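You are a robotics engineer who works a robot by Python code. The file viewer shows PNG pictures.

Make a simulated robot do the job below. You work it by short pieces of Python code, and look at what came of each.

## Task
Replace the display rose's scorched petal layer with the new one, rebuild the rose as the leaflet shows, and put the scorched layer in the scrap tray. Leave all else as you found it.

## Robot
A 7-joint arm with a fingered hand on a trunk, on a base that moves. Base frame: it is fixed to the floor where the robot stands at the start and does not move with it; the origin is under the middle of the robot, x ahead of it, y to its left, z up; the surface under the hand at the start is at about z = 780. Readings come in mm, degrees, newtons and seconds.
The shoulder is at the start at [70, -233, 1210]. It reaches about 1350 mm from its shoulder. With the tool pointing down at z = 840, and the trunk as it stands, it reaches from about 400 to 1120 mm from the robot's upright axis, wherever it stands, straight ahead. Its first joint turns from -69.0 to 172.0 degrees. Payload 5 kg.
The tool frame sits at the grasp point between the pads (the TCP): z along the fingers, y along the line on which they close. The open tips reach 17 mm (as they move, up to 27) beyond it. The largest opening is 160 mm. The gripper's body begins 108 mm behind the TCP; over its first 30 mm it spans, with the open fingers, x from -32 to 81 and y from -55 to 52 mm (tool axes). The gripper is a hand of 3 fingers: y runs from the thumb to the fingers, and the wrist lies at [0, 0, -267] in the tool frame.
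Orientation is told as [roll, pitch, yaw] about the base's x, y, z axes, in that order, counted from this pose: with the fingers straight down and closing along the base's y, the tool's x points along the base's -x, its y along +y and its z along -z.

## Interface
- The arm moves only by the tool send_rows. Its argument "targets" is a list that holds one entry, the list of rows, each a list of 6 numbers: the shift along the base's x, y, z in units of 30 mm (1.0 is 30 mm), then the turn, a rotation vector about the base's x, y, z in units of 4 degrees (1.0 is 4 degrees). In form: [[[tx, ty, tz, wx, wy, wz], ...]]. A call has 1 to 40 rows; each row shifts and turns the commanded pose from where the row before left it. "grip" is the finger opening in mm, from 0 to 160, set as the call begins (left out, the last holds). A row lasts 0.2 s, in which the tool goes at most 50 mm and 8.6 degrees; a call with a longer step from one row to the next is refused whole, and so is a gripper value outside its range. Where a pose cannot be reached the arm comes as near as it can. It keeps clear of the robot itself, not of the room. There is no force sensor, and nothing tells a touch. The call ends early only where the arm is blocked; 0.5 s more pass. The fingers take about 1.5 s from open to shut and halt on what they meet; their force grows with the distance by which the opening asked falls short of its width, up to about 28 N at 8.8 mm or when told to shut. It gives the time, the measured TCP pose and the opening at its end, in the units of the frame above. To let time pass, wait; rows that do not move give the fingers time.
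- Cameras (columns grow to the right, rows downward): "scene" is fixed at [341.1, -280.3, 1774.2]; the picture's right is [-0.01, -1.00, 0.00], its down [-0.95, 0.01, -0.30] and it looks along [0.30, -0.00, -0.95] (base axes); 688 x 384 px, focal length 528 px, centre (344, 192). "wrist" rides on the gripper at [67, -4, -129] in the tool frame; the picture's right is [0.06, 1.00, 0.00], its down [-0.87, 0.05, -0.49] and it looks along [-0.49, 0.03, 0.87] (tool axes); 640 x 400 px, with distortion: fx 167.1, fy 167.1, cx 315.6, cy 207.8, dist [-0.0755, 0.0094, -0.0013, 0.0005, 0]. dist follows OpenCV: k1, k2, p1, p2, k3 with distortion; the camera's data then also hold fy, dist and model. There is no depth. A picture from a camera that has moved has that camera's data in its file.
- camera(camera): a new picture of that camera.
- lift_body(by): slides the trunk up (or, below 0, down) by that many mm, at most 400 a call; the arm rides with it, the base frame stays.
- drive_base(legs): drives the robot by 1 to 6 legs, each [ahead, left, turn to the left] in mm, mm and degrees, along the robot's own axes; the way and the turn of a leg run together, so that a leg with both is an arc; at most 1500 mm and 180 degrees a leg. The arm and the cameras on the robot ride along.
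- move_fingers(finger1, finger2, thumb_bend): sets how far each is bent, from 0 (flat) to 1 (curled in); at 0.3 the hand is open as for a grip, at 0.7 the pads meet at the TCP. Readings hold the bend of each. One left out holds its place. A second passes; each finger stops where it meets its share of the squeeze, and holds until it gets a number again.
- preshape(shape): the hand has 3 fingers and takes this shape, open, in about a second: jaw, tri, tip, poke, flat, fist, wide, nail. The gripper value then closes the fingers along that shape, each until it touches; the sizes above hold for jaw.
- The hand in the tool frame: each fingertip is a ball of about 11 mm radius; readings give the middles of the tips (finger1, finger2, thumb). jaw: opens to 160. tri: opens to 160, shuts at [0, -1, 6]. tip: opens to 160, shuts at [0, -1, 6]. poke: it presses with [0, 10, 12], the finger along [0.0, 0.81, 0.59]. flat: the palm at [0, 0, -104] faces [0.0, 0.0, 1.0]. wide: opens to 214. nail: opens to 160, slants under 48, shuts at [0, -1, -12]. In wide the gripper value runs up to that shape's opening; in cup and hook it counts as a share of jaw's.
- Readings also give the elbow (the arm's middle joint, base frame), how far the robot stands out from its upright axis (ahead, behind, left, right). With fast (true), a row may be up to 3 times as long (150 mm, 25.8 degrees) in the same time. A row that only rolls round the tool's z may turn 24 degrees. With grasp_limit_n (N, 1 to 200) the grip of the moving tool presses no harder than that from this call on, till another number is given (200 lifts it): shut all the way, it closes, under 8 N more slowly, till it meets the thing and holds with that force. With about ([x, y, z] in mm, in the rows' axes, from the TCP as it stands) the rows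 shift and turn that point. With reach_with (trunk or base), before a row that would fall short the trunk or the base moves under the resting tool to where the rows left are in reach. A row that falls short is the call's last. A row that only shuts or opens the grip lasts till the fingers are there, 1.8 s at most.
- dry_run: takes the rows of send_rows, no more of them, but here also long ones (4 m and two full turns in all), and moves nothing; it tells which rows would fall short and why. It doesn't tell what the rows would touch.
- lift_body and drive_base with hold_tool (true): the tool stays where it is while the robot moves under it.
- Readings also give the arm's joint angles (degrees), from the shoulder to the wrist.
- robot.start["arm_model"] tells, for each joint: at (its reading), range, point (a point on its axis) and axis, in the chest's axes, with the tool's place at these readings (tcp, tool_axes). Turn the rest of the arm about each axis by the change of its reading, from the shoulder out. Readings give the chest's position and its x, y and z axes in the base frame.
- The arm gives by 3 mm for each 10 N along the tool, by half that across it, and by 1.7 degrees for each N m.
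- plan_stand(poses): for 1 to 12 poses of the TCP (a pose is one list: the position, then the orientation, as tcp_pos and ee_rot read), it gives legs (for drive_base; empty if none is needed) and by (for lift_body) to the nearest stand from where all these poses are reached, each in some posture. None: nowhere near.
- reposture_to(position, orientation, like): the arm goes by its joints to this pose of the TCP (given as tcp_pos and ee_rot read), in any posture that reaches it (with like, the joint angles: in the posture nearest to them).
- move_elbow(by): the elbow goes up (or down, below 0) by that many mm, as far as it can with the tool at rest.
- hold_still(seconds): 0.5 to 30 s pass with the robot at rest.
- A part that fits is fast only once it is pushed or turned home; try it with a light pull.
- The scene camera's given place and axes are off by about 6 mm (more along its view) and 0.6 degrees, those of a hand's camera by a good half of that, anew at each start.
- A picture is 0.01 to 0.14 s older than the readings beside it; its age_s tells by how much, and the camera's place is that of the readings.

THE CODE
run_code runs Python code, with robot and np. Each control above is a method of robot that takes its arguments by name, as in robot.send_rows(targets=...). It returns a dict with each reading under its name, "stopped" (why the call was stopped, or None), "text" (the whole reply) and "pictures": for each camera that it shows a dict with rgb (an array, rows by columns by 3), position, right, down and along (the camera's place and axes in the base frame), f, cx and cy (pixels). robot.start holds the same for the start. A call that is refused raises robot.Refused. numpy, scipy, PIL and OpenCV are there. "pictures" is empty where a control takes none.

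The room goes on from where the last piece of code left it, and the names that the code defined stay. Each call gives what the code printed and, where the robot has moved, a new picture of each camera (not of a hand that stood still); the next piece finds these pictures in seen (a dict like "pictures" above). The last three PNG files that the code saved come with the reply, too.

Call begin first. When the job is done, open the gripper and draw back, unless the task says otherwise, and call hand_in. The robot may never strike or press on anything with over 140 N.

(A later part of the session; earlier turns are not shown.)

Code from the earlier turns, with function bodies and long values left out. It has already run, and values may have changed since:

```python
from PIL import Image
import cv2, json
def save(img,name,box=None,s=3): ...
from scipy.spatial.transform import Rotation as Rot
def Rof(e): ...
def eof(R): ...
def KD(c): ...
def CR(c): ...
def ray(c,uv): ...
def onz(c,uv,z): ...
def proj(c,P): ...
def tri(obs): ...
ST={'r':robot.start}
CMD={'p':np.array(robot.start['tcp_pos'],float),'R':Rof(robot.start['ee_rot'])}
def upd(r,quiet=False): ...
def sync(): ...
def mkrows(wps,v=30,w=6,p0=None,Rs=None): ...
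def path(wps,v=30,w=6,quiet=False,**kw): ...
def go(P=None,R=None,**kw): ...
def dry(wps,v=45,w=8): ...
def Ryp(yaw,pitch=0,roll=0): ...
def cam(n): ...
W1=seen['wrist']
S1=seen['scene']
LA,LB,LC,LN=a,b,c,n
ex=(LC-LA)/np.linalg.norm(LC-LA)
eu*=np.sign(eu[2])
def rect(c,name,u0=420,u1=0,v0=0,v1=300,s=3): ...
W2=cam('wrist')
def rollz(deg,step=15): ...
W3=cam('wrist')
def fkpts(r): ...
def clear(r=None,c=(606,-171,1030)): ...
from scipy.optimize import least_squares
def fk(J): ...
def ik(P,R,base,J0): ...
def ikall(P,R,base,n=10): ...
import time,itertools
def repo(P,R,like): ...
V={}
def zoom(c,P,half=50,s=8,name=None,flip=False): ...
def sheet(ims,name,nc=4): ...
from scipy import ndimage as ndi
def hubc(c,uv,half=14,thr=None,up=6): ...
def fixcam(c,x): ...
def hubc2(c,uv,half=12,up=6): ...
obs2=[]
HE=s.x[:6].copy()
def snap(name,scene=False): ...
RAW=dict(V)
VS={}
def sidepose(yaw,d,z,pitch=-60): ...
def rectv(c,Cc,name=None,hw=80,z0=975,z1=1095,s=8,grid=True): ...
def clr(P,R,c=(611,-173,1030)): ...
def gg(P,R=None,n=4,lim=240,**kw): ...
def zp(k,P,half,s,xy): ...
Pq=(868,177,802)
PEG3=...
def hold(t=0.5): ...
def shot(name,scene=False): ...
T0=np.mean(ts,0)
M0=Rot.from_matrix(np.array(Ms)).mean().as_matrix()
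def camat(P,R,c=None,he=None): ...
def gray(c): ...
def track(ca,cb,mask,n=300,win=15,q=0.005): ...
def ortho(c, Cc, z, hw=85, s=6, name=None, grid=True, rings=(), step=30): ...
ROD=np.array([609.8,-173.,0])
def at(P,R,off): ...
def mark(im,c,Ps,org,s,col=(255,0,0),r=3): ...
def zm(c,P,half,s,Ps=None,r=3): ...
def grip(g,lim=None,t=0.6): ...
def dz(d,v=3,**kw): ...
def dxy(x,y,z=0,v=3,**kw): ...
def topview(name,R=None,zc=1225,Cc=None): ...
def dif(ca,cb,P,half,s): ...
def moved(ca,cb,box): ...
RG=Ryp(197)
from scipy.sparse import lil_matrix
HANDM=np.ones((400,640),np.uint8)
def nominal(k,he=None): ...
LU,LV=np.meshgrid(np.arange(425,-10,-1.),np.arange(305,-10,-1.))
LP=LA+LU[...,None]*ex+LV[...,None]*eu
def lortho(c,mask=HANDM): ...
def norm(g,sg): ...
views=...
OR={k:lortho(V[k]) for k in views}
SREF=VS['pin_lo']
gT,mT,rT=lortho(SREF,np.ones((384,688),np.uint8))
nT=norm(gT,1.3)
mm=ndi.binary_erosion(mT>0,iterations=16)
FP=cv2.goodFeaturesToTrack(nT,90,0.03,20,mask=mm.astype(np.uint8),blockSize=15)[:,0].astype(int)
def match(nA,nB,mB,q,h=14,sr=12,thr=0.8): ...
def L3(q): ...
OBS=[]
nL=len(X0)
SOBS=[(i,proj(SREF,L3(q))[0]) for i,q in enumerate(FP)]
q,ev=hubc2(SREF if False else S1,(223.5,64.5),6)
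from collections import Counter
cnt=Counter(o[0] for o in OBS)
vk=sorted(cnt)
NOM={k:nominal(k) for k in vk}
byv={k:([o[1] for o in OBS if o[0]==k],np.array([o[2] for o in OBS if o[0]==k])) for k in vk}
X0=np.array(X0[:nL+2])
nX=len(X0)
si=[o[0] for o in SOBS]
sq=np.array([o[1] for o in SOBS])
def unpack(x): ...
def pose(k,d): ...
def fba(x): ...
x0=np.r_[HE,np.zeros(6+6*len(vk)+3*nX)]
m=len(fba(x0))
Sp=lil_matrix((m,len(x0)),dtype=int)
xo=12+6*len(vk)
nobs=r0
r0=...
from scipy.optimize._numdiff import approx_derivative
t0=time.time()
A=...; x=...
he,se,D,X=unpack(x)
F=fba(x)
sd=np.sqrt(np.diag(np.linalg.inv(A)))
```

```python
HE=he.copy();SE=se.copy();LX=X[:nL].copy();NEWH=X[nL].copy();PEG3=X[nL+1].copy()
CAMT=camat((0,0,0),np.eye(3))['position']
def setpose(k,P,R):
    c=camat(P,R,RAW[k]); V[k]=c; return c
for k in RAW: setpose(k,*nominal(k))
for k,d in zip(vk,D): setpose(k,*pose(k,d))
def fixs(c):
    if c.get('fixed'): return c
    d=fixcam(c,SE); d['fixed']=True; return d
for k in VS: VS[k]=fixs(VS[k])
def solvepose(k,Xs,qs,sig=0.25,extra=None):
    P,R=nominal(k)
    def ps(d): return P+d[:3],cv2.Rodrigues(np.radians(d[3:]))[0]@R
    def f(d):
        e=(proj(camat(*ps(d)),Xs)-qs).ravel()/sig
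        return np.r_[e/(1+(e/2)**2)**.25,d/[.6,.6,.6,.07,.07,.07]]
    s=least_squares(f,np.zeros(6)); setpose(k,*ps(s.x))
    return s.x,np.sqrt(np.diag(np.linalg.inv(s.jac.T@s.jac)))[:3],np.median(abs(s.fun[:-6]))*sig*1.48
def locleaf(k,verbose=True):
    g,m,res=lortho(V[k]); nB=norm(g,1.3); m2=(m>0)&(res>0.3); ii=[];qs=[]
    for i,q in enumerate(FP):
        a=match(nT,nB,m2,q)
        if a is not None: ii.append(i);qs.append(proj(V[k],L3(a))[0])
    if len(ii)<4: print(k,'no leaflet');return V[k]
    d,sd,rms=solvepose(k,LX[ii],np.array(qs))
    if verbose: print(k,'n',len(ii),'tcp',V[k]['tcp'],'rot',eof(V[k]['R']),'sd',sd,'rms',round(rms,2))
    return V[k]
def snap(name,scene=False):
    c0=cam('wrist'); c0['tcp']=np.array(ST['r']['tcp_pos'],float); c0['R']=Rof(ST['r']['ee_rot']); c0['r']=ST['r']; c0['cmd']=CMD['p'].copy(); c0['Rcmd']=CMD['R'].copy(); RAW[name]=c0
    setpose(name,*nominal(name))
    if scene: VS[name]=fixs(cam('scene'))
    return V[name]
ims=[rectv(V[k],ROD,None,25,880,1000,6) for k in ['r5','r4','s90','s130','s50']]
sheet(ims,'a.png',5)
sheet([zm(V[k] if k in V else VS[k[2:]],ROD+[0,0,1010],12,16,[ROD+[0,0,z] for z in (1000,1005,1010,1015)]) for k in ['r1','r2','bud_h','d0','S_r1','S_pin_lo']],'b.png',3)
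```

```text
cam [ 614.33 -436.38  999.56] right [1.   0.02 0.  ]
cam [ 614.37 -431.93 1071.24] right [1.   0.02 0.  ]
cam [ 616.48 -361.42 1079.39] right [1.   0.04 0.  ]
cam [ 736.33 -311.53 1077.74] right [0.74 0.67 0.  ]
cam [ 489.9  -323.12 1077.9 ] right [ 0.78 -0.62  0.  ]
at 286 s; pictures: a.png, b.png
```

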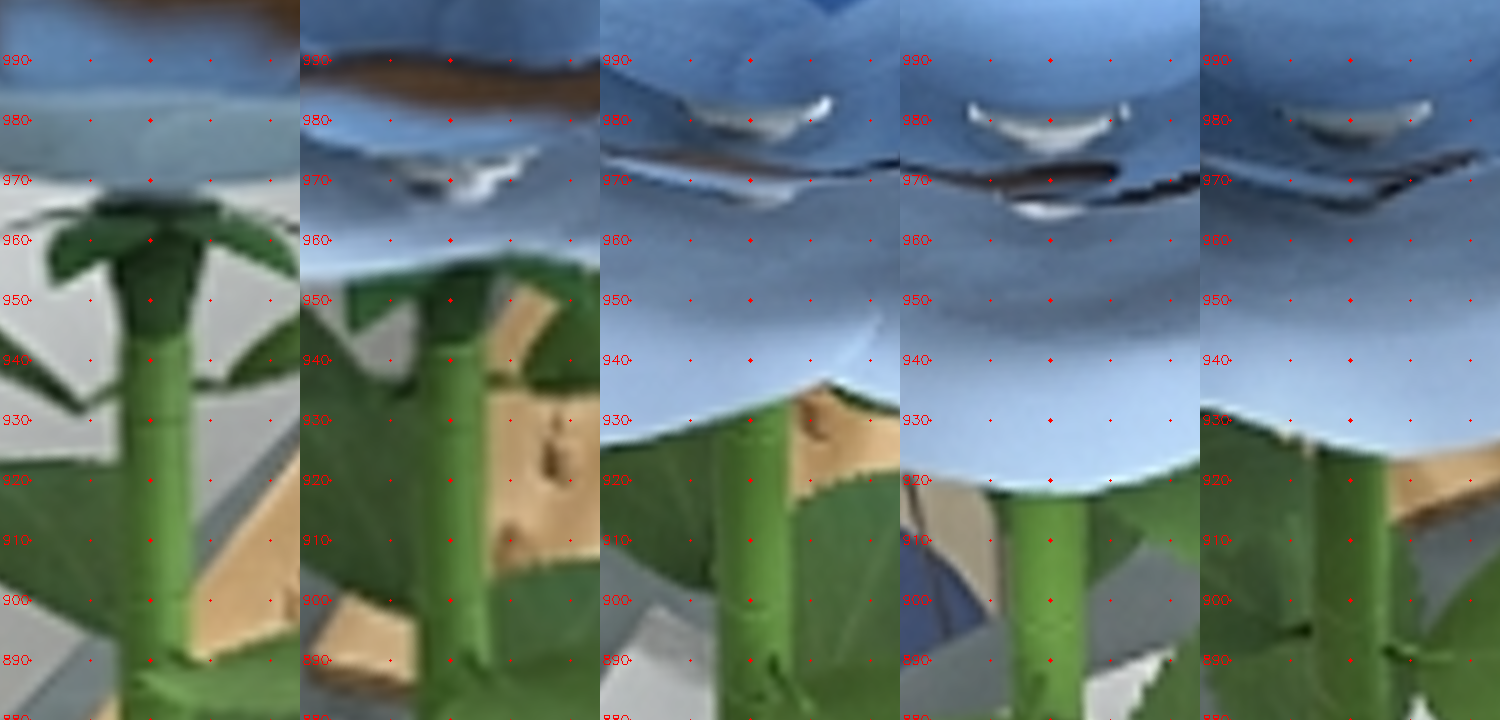

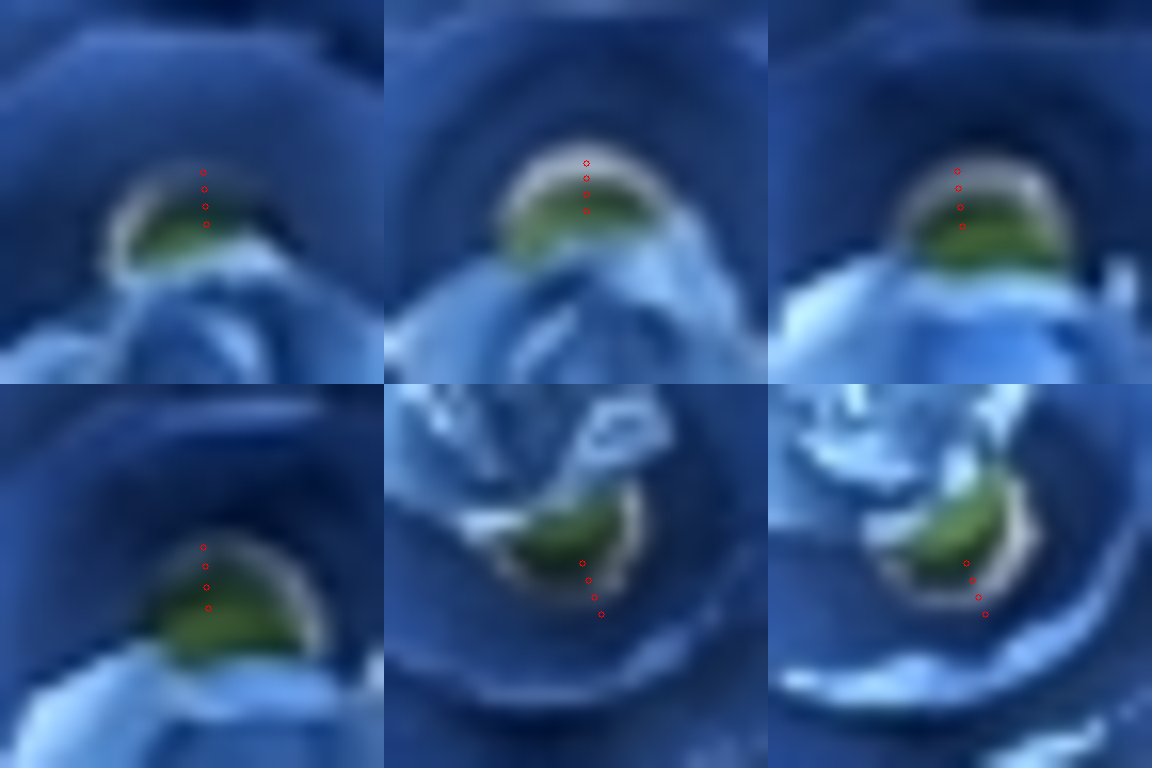

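```python
ROD=np.array([610.3,-173.3,0])
gg((800,100,1130),None,2,grip=136)
go(at(ROD+[0,0,1130],RG,(0,2,0)),RG)
go(at(ROD+[0,0,1060],RG,(0,2,0)),RG,v=15)
go(at(ROD+[0,0,1042],RG,(0,2,0)),RG,v=5); shot('a0',True); locleaf('a0'); ks=[]
for z in [1036,1033,1031]:
    go(at(ROD+[0,0,z],RG,(0,2,0)),RG,v=2,quiet=True); k='a%d'%z; shot(k,True); locleaf(k); ks.append(k)
print(ST['r']['fingertips'])
sheet([zoom(VS[k],(270,175),65,4) for k in ks]+[dif(VS['a0'],VS[k],(270,175),65,4) for k in ks],'a.png',3)
zoom(V[ks[-1]],(322,180),110,5).save('b.png')
```

```text
t 289.5 tcp [801.8, 101.3, 1129.4] rot [-0.1, 0.0, -163.2] open 133.3 stop None J [115.5, 15.2, -117.9, 93.7, -67.6, 22.9, -119.9]
[556, 536, 500, 461, 353]
t 292.5 tcp [609.6, -171.4, 1130.6] rot [-0.1, 0.0, -163.2] open 133.3 stop None J [125.0, 47.8, -123.5, 127.1, -71.4, 14.2, -122.2]
t 294.0 tcp [609.5, -170.7, 1059.0] rot [-0.1, -0.1, -163.2] open 133.3 stop None J [119.5, 47.1, -126.2, 126.7, -67.6, 7.6, -122.2]
t 295.7 tcp [610.1, -171.1, 1040.7] rot [-0.1, 0.0, -163.2] open 133.3 stop None J [117.8, 47.0, -126.6, 126.4, -66.9, 5.9, -122.4]
a0 n 41 tcp [ 609.25 -169.5  1041.12] rot [  -0.23   -0.03 -163.18] sd [0.27 0.26 0.3 ] rms 0.11
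a1036 n 39 tcp [ 610.1  -170.11 1035.66] rot [  -0.26   -0.08 -163.19] sd [0.27 0.25 0.3 ] rms 0.1
a1033 n 39 tcp [ 610.2  -169.26 1032.55] rot [  -0.23   -0.04 -163.19] sd [0.27 0.25 0.3 ] rms 0.09
  ERR [ 1.38  1.69 -1.7 ]
a1031 n 39 tcp [ 610.35 -168.86 1030.34] rot [  -0.29   -0.03 -163.17] sd [0.27 0.25 0.3 ] rms 0.08
[[15.0, 78.0, 7.1], [-15.0, 78.5, 6.4], [0.0, -79.9, 4.6]]
at 300 s; pictures: scene, wrist, a.png, b.png
```

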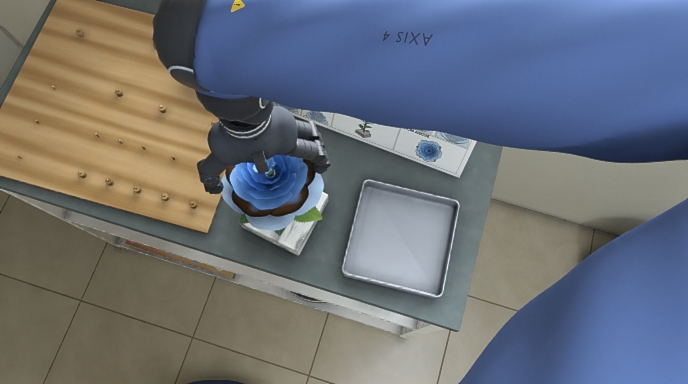

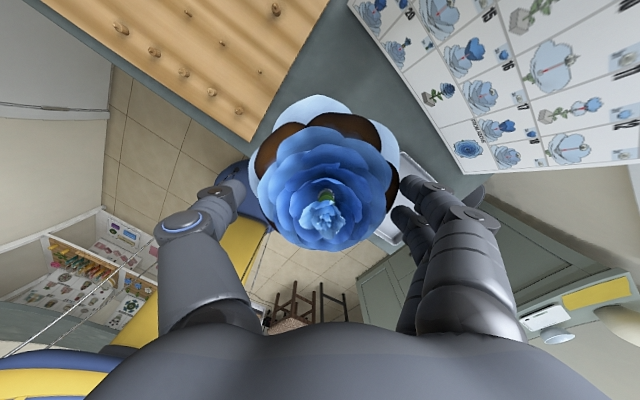

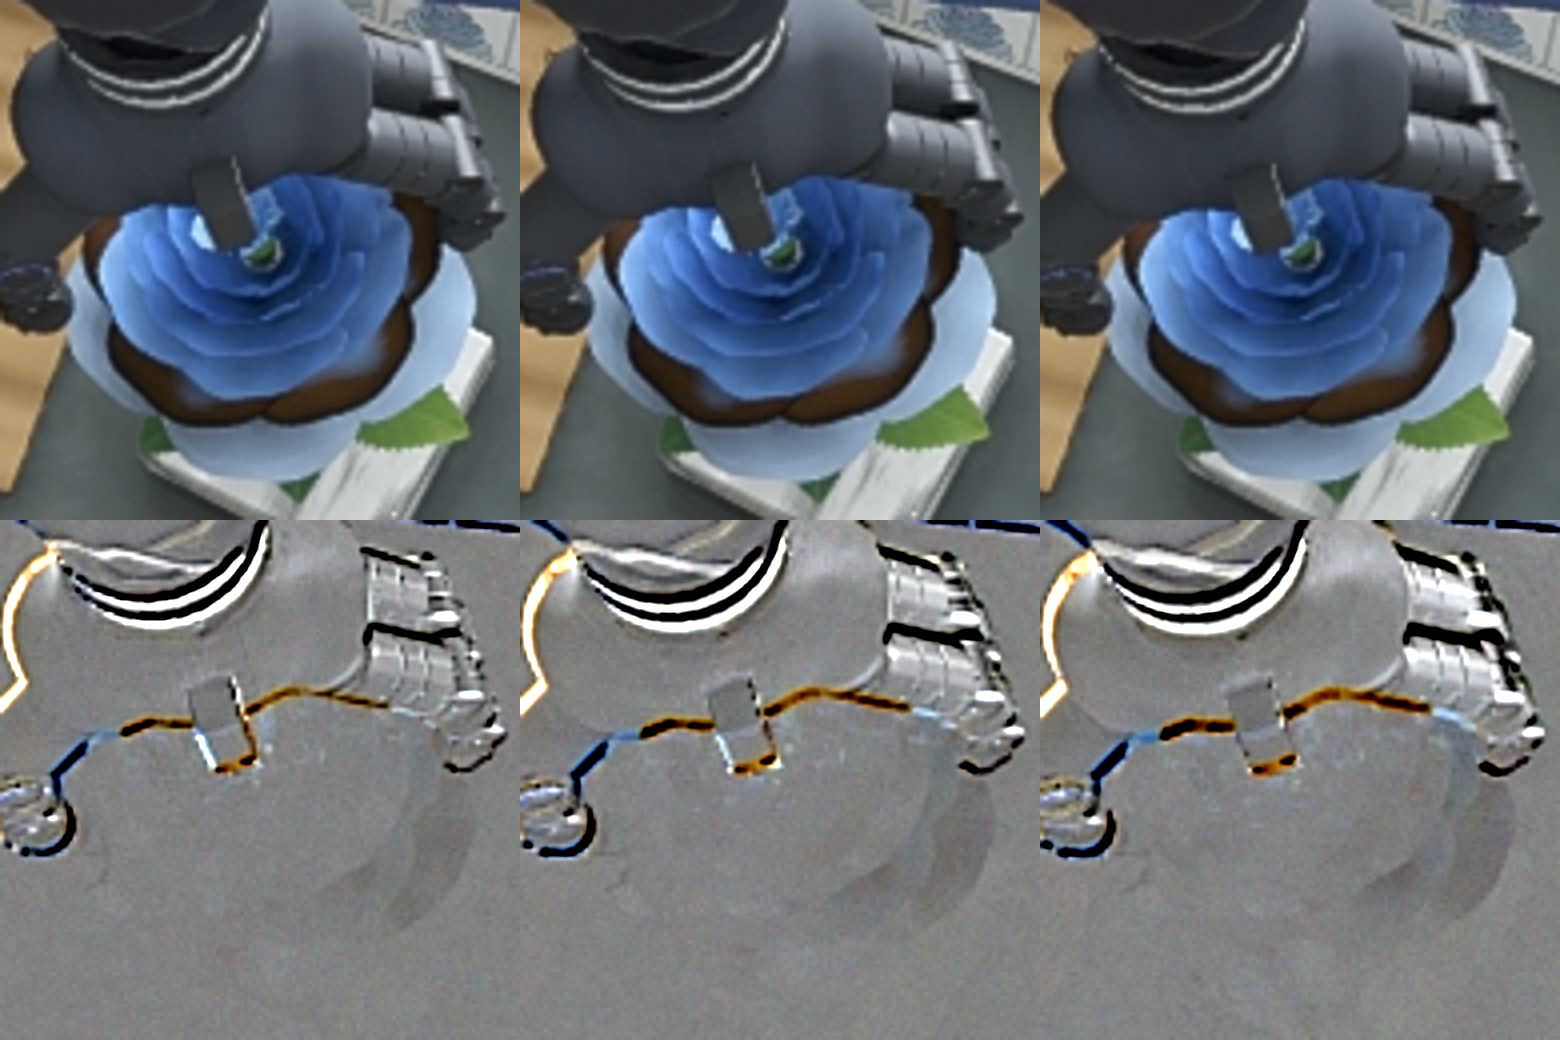

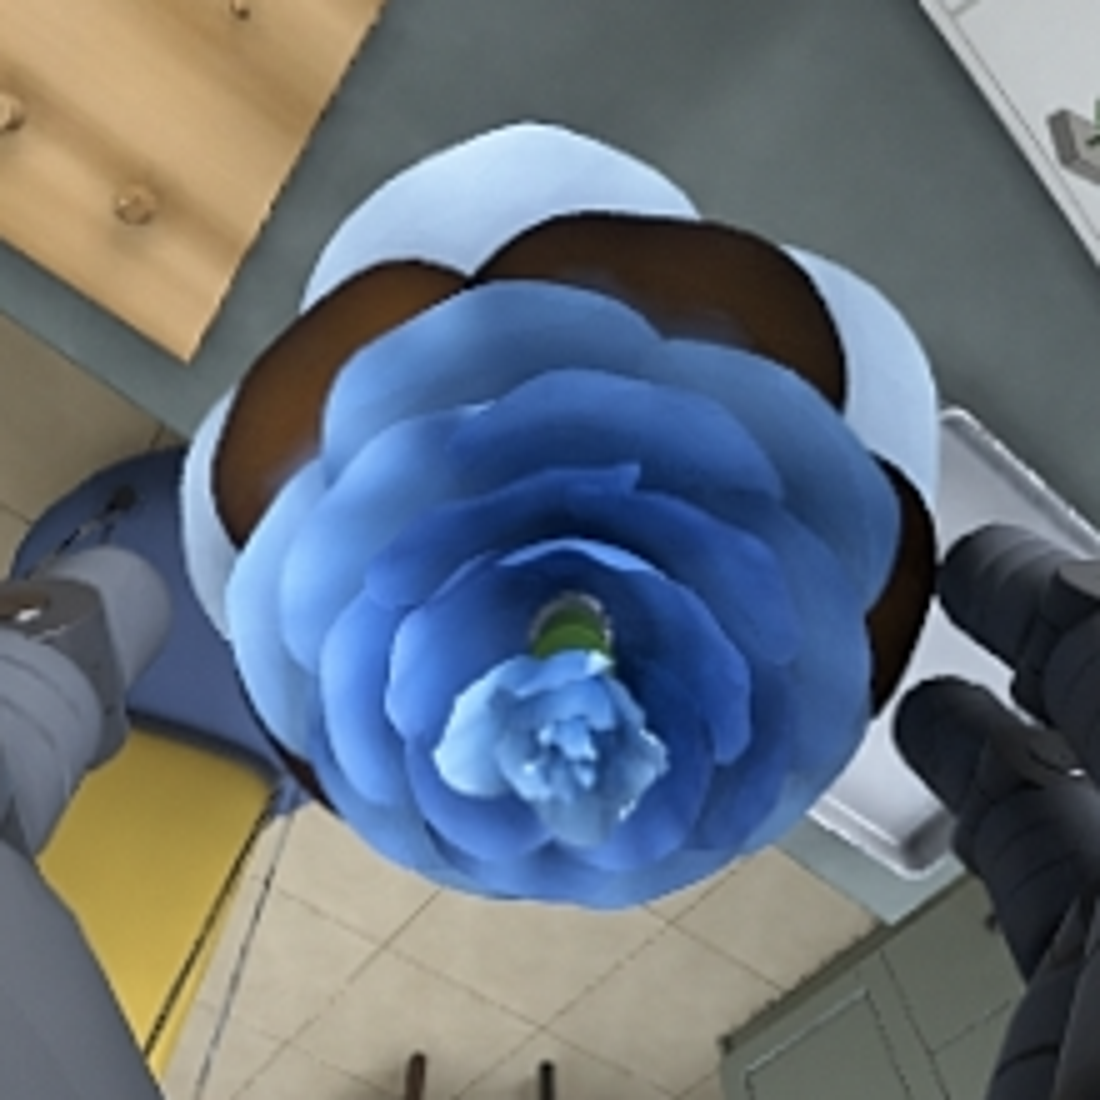

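```python
def toolxy(k,P): return V[k]['R'].T@(np.array(P)-V[k]['tcp'])
go(CMD['p']+RG[:,1]*2.0,v=1); shot('a2',True); locleaf('a2'); print(toolxy('a2',ROD+[0,0,1026])); ks=[]
for g in [128,124,120]:
    grip(g,3); k='ag%d'%g; shot(k,True); ks.append(k)
sheet([dif(VS['a2'],VS[k],(270,175),65,4) for k in ks]+[zoom(V[k],(322,195),86,3).resize((520,520)) for k in ks],'a.png',3)
```

```text
t 301.0 tcp [609.8, -172.1, 1029.9] rot [-0.1, 0.0, -163.2] open 133.3 stop None J [117.1, 46.8, -127.5, 126.0, -65.9, 4.9, -122.9]
a2 n 39 tcp [ 610.54 -171.06 1030.4 ] rot [  -0.25   -0.02 -163.17] sd [0.27 0.25 0.3 ] rms 0.09
[-0.88  2.09  4.39]
grip 128 -> 127.9 [0.38, 0.38, 0.38] [[15.3, 74.4, 7.3], [-15.2, 75.5, 6.6], [-0.2, -76.0, 5.1]] [609.9, -172.1, 1029.8] [-0.1, 0.0, -163.2]
grip 124 -> 124.3 [0.39, 0.39, 0.39] [[14.7, 71.8, 5.9], [-14.8, 73.3, 6.2], [0.3, -73.6, 4.6]] [609.9, -172.0, 1029.8] [-0.1, 0.0, -163.2]
grip 120 -> 119.7 [0.4, 0.4, 0.4] [[15.2, 71.4, 5.9], [-15.7, 70.5, 6.9], [-0.2, -71.6, 5.0]] [609.9, -172.0, 1029.8] [-0.1, 0.0, -163.2]
at 308 s; pictures: scene, wrist, a.png
```

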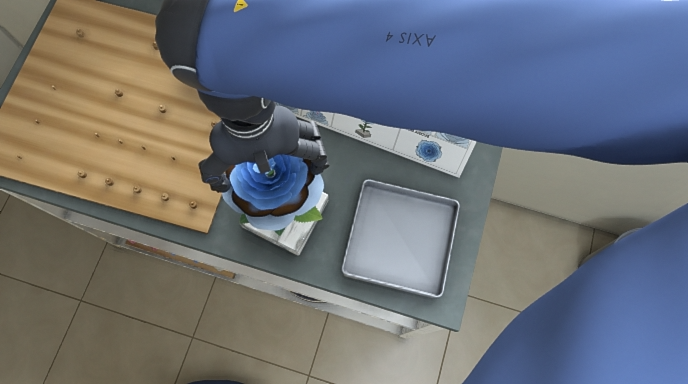

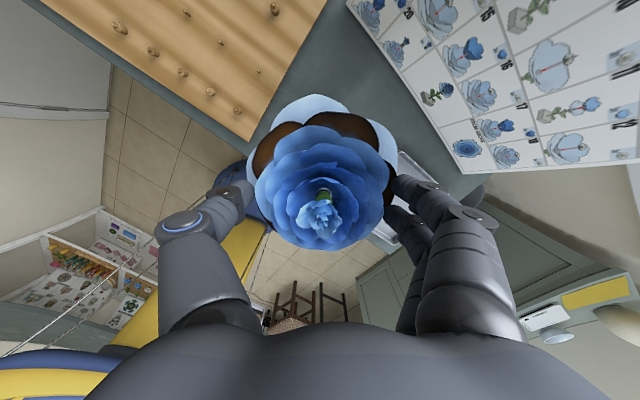

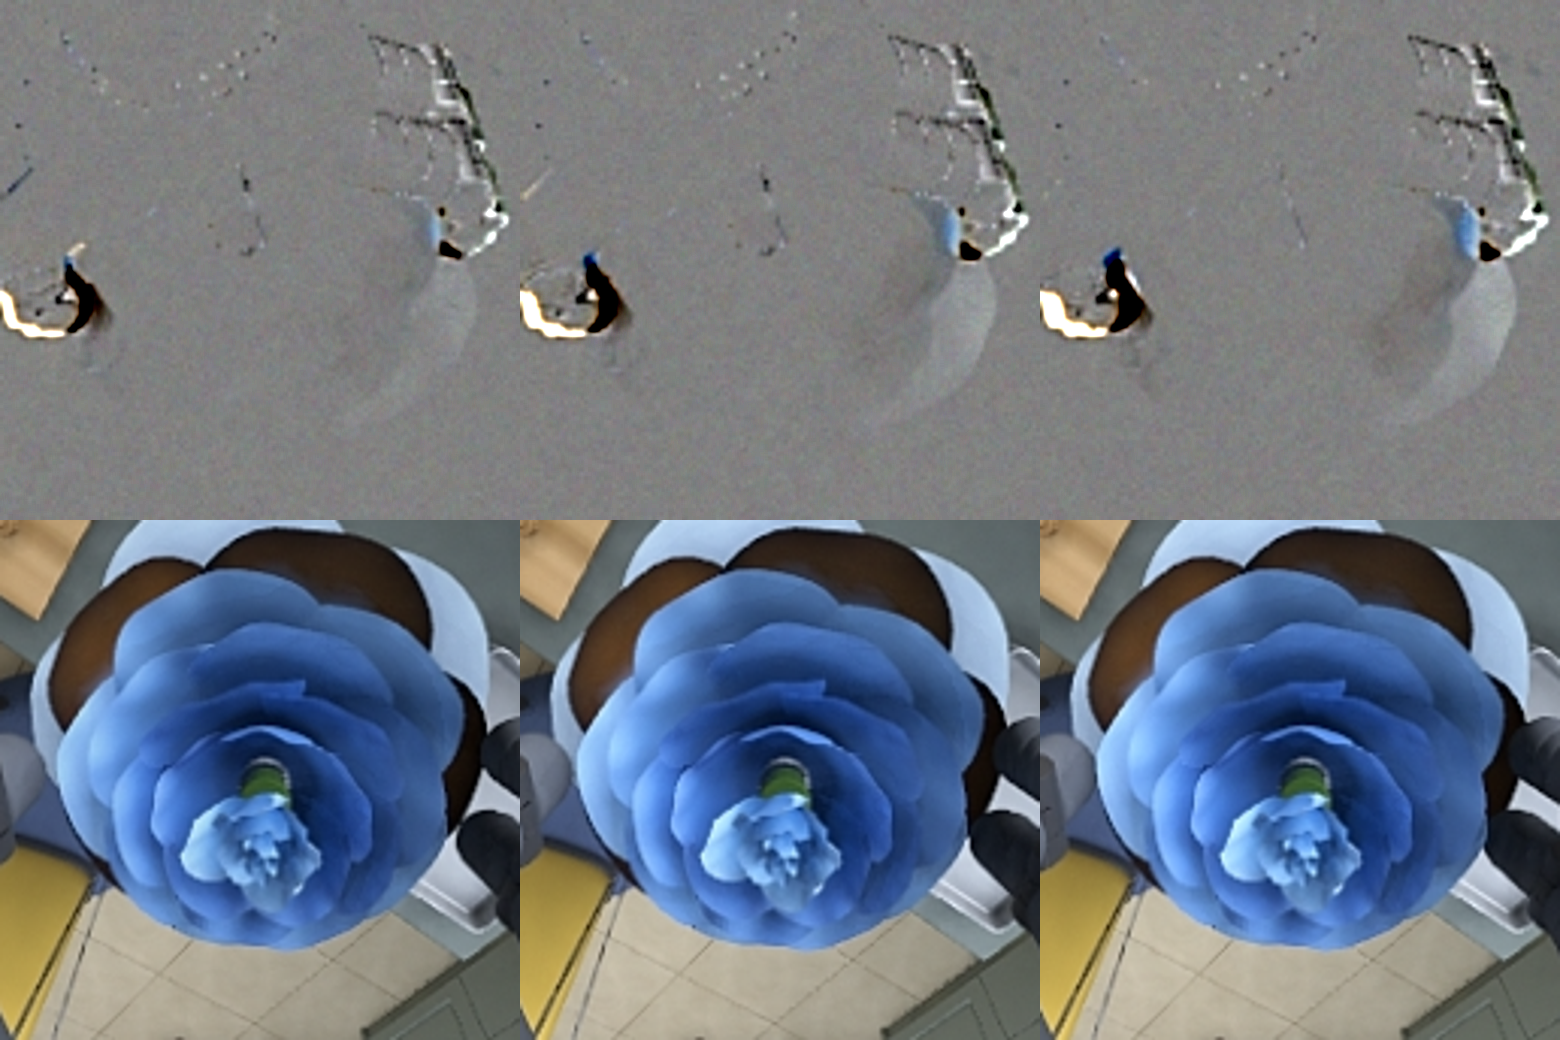

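```python
sheet([zm(fixs(S1),(268,170),32,10,[ROD+[0,0,z] for z in (1023,1057,1068)]),zm(VS['pin_lo'],(268,170),32,10,[ROD+[0,0,z] for z in (1023,1057,1068)])],'a.png',2)
for k in ['top0','top1','top2']: locleaf(k)
sheet([ortho(V[k],ROD,1056,42,6,rings=(14,28,39),step=90) for k in ['top0','top1','top2']],'b.png',3)
```

```text
top0 n 14 tcp [ 681.66 -164.22 1092.08] rot [ 0.19  0.1  -0.07] sd [0.41 0.43 0.41] rms 0.09
top1 n 25 tcp [ 549.53 -191.09 1092.84] rot [  -0.36   -0.02 -170.2 ] sd [0.35 0.36 0.38] rms 0.08
top2 n 14 tcp [ 546.06 -178.66 1093.47] rot [ -0.21  -0.15 179.87] sd [0.38 0.42 0.46] rms 0.08
at 308 s; pictures: a.png, b.png
```

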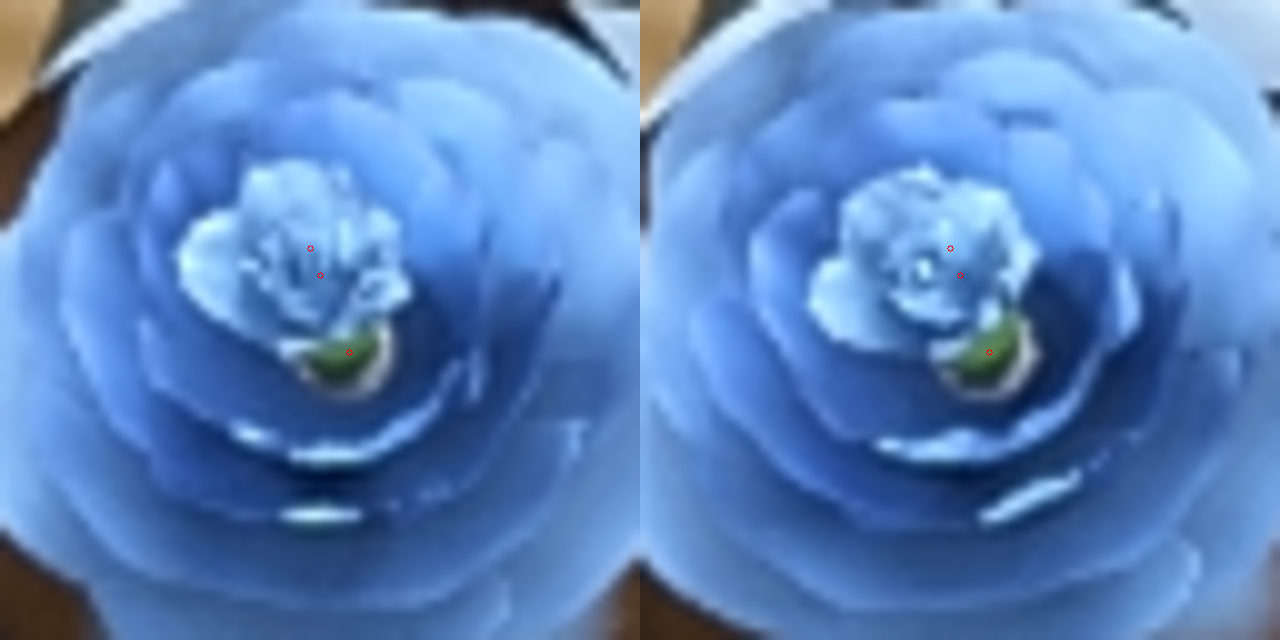

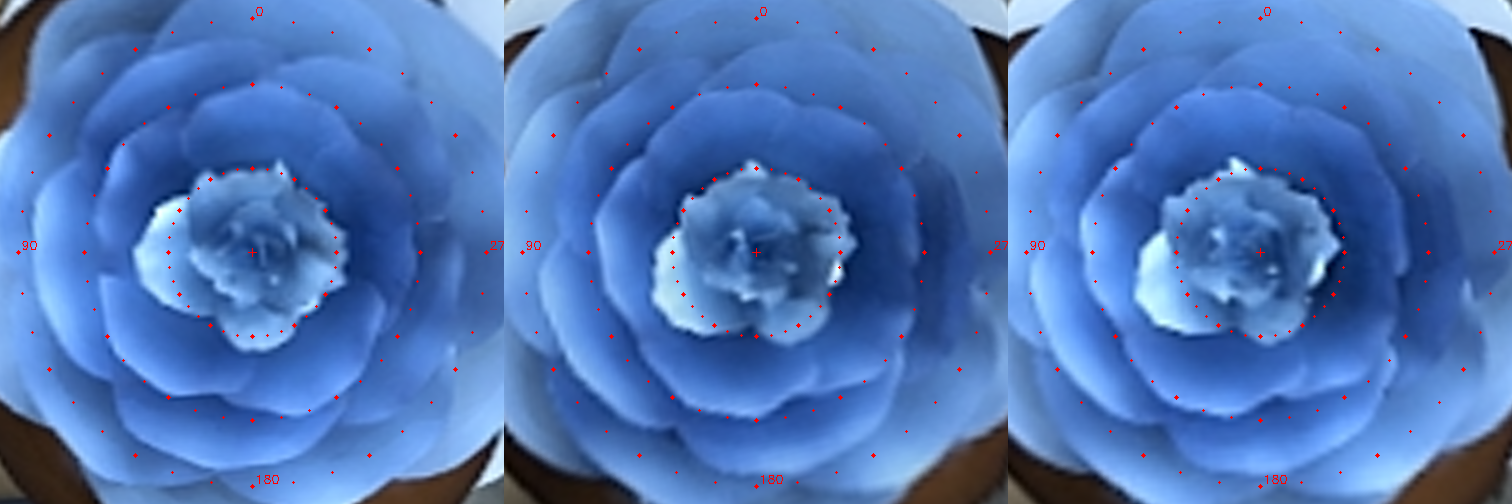

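```python
dz(-1.5,v=1); shot('a3',True); locleaf('a3'); print(toolxy('a3',ROD+[0,0,1026]))
grip(116,3); shot('ag116',True)
grip(110,3); shot('ag110',True); locleaf('ag110')
ks=['a3','ag116','ag110']
sheet([dif(VS['ag120'],VS[k],(270,175),65,4) for k in ks]+[zoom(V[k],(322,195),86,3).resize((520,520)) for k in ks],'a.png',3)
```

```text
t 308.4 tcp [610.9, -173.2, 1029.7] rot [-0.1, 0.0, -163.2] open 119.7 stop None J [117.0, 46.8, -127.5, 125.9, -65.9, 4.9, -122.9]
a3 n 39 tcp [ 610.19 -170.83 1029.05] rot [  -0.27   -0.03 -163.16] sd [0.26 0.25 0.3 ] rms 0.08
[-0.61  2.41  3.04]
grip 116 -> 115.6 [0.41, 0.41, 0.41] [[15.3, 67.2, 6.0], [-15.2, 68.9, 5.8], [0.2, -70.1, 4.7]] [610.2, -172.4, 1029.6] [-0.1, 0.0, -163.2]
grip 110 -> 109.1 [0.42, 0.43, 0.43] [[15.6, 65.3, 5.8], [-14.8, 64.4, 6.0], [-0.8, -66.9, 4.3]] [610.2, -172.4, 1029.6] [-0.1, 0.0, -163.2]
ag110 n 39 tcp [ 610.29 -171.12 1028.87] rot [  -0.27   -0.03 -163.16] sd [0.26 0.25 0.3 ] rms 0.09
at 313 s; pictures: scene, wrist, a.png
```

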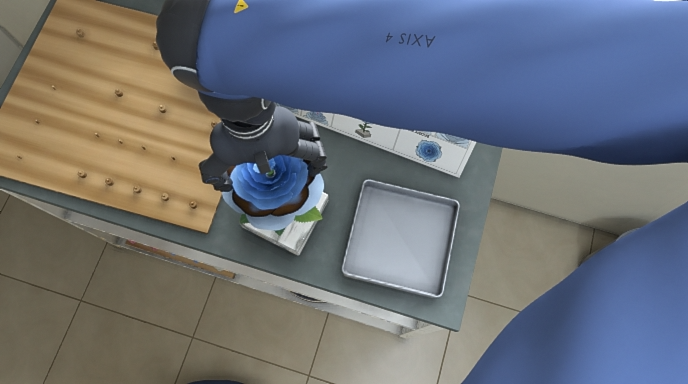

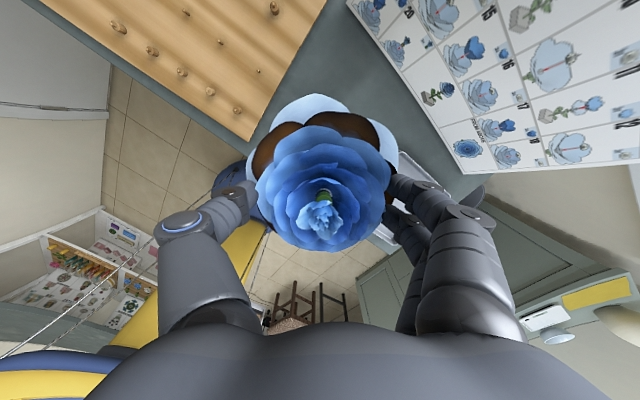

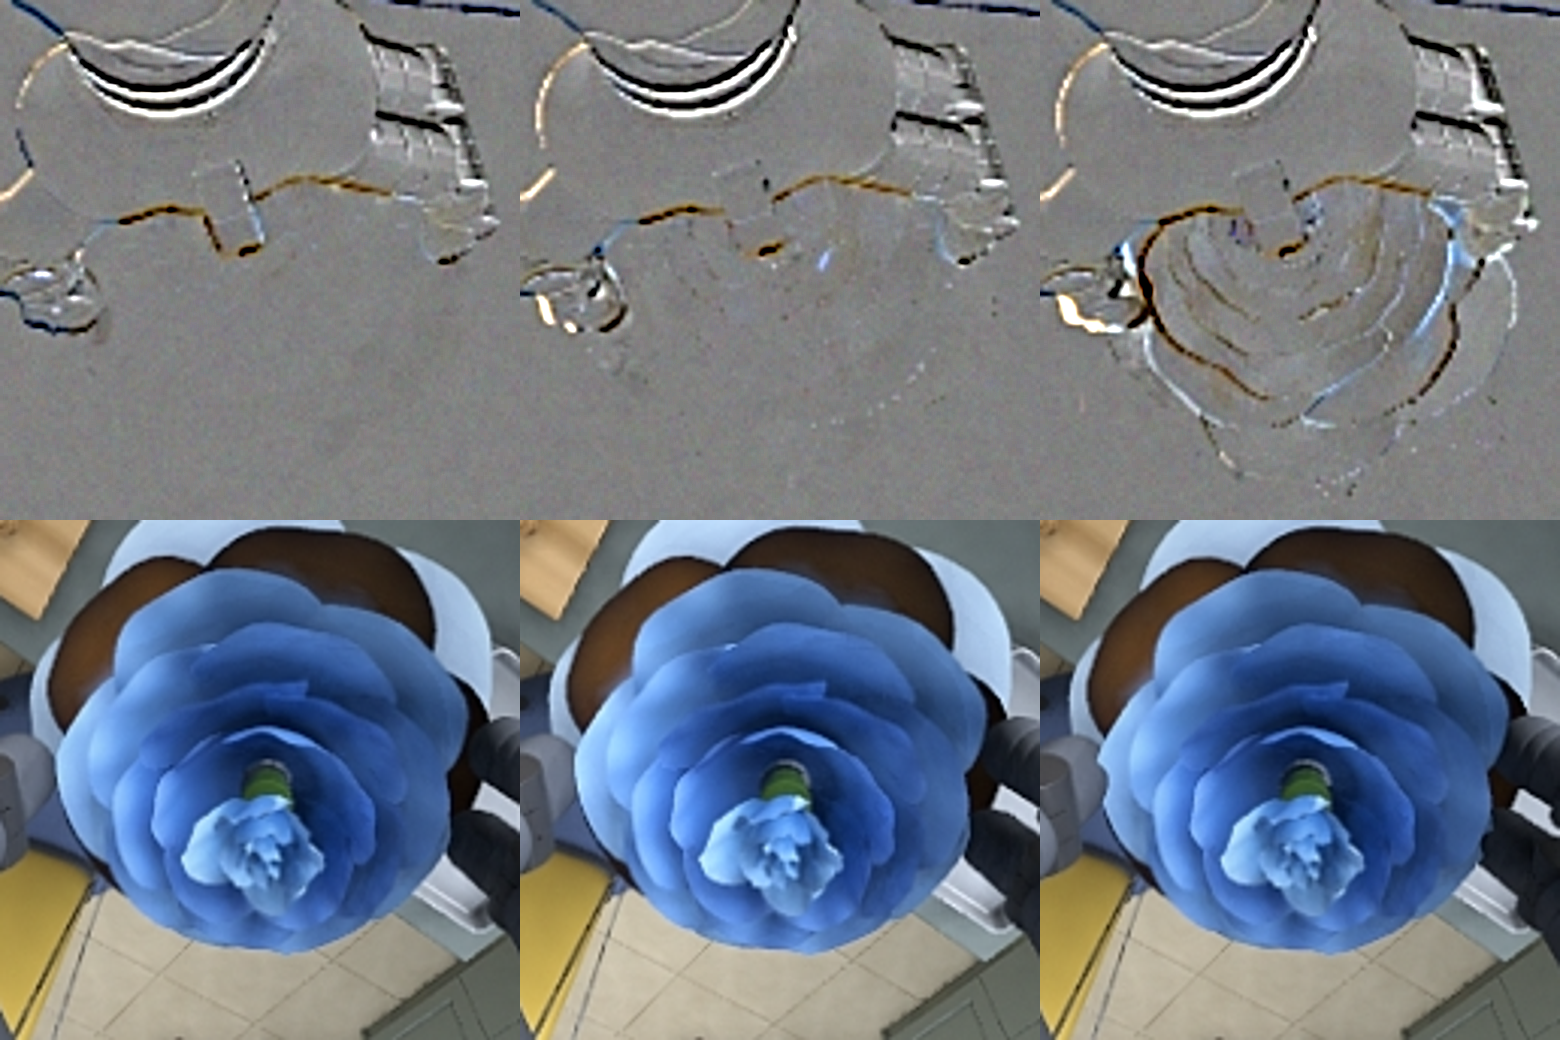

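```python
go(CMD['p']-RG[:,1]*1.0+[0,0,0.5],v=1); shot('a4',True); locleaf('a4'); print(toolxy('a4',ROD+[0,0,1026]))
grip(106,3); shot('ag106',True)
grip(101,3); shot('ag101',True); locleaf('ag101')
ks=['a4','ag106','ag101']
sheet([dif(VS['ag120'],VS[k],(270,175),65,4) for k in ks]+[zoom(V[k],(322,195),86,3).resize((520,520)) for k in ks],'a.png',3)
```

```text
t 313.6 tcp [611.1, -172.1, 1028.8] rot [-0.1, 0.0, -163.2] open 109.1 stop None J [117.0, 46.7, -127.4, 125.9, -65.9, 4.8, -122.7]
a4 n 39 tcp [ 610.87 -170.1  1029.32] rot [  -0.25   -0.09 -163.21] sd [0.27 0.25 0.3 ] rms 0.08
[-1.46  2.92  3.31]
grip 106 -> 104.0 [0.44, 0.44, 0.44] [[15.0, 63.4, 6.1], [-15.1, 63.2, 6.1], [0.5, -64.5, 4.6]] [611.2, -172.3, 1028.7] [-0.1, 0.0, -163.2]
grip 101 -> 100.4 [0.45, 0.45, 0.45] [[15.0, 59.7, 6.5], [-14.8, 61.1, 7.2], [-0.1, -61.8, 5.1]] [611.2, -172.2, 1028.8] [-0.1, 0.0, -163.2]
ag101 n 39 tcp [ 610.98 -170.08 1029.27] rot [  -0.23   -0.06 -163.21] sd [0.27 0.25 0.3 ] rms 0.09
at 318 s; pictures: scene, wrist, a.png
```

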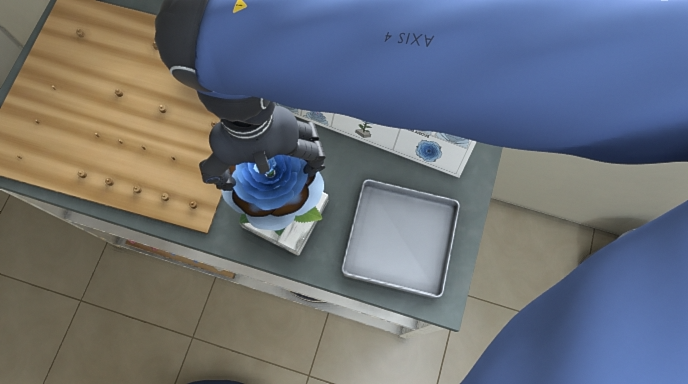

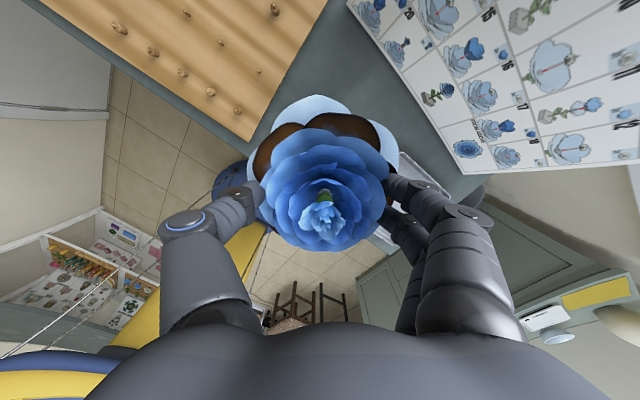

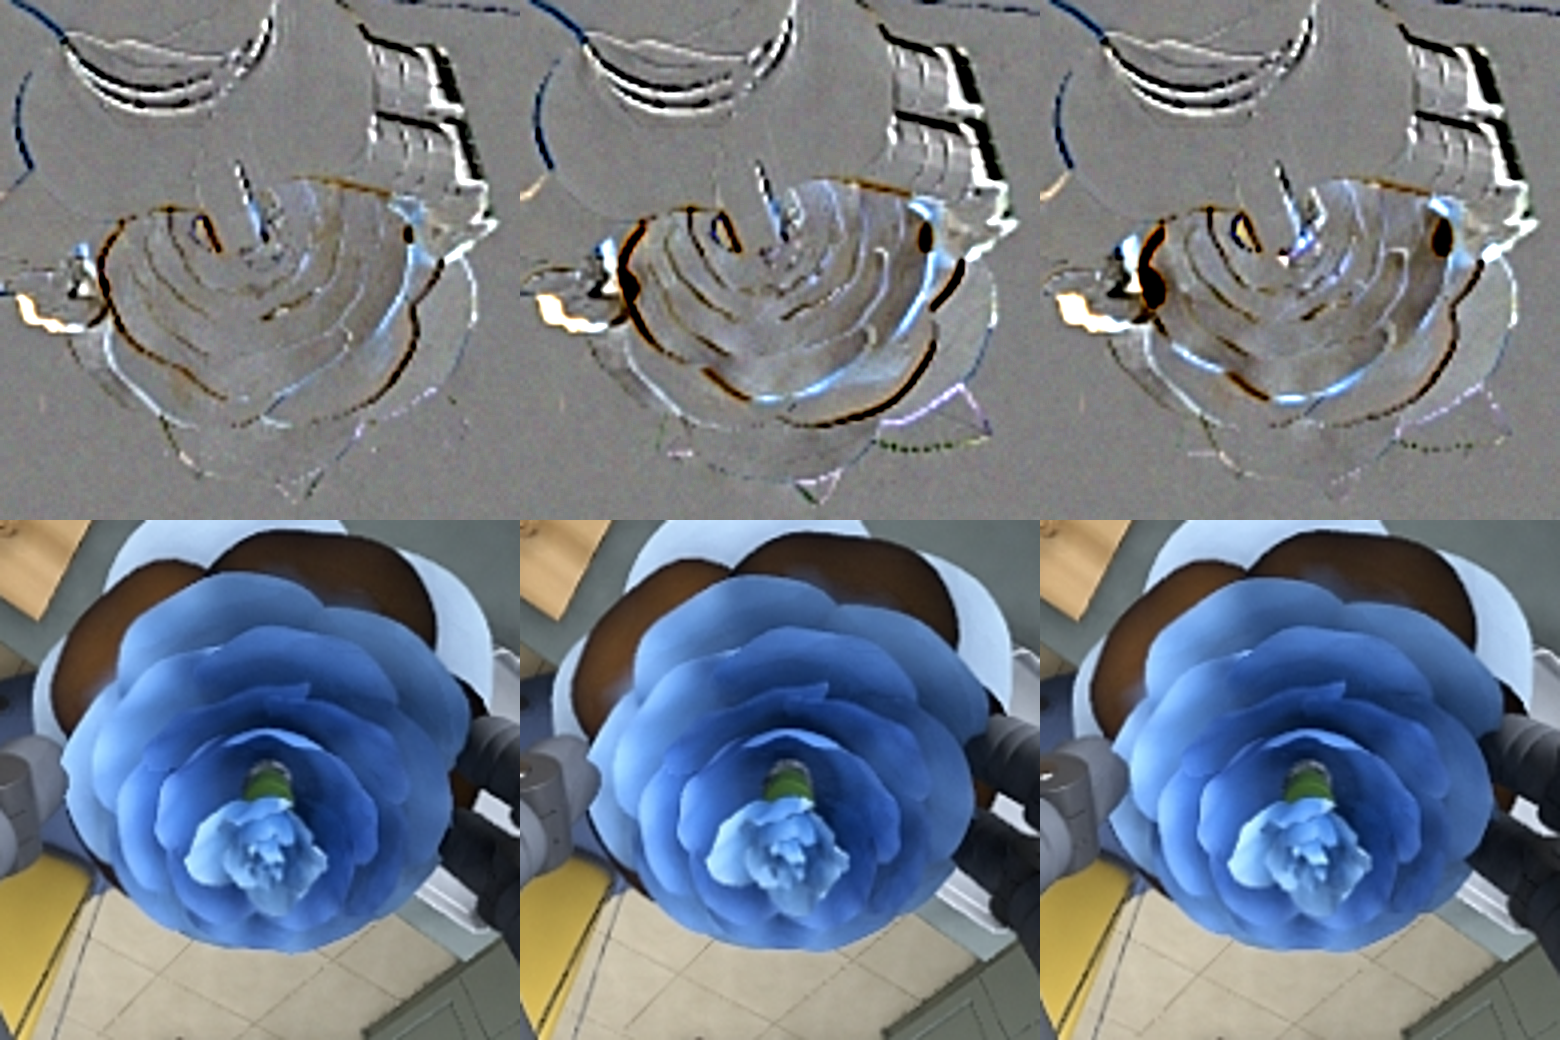

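```python
ks=['ag120','ag110','ag101']
sheet([zoom(V[k],(275,200),45,6) for k in ks]+[zoom(V[k],(372,195),45,6) for k in ks],'a.png',3)
sheet([zoom(VS[k],(240,182),30,8) for k in ks]+[zoom(VS[k],(300,175),30,8) for k in ks],'b.png',3)
```

```text
at 318 s; pictures: a.png, b.png
```

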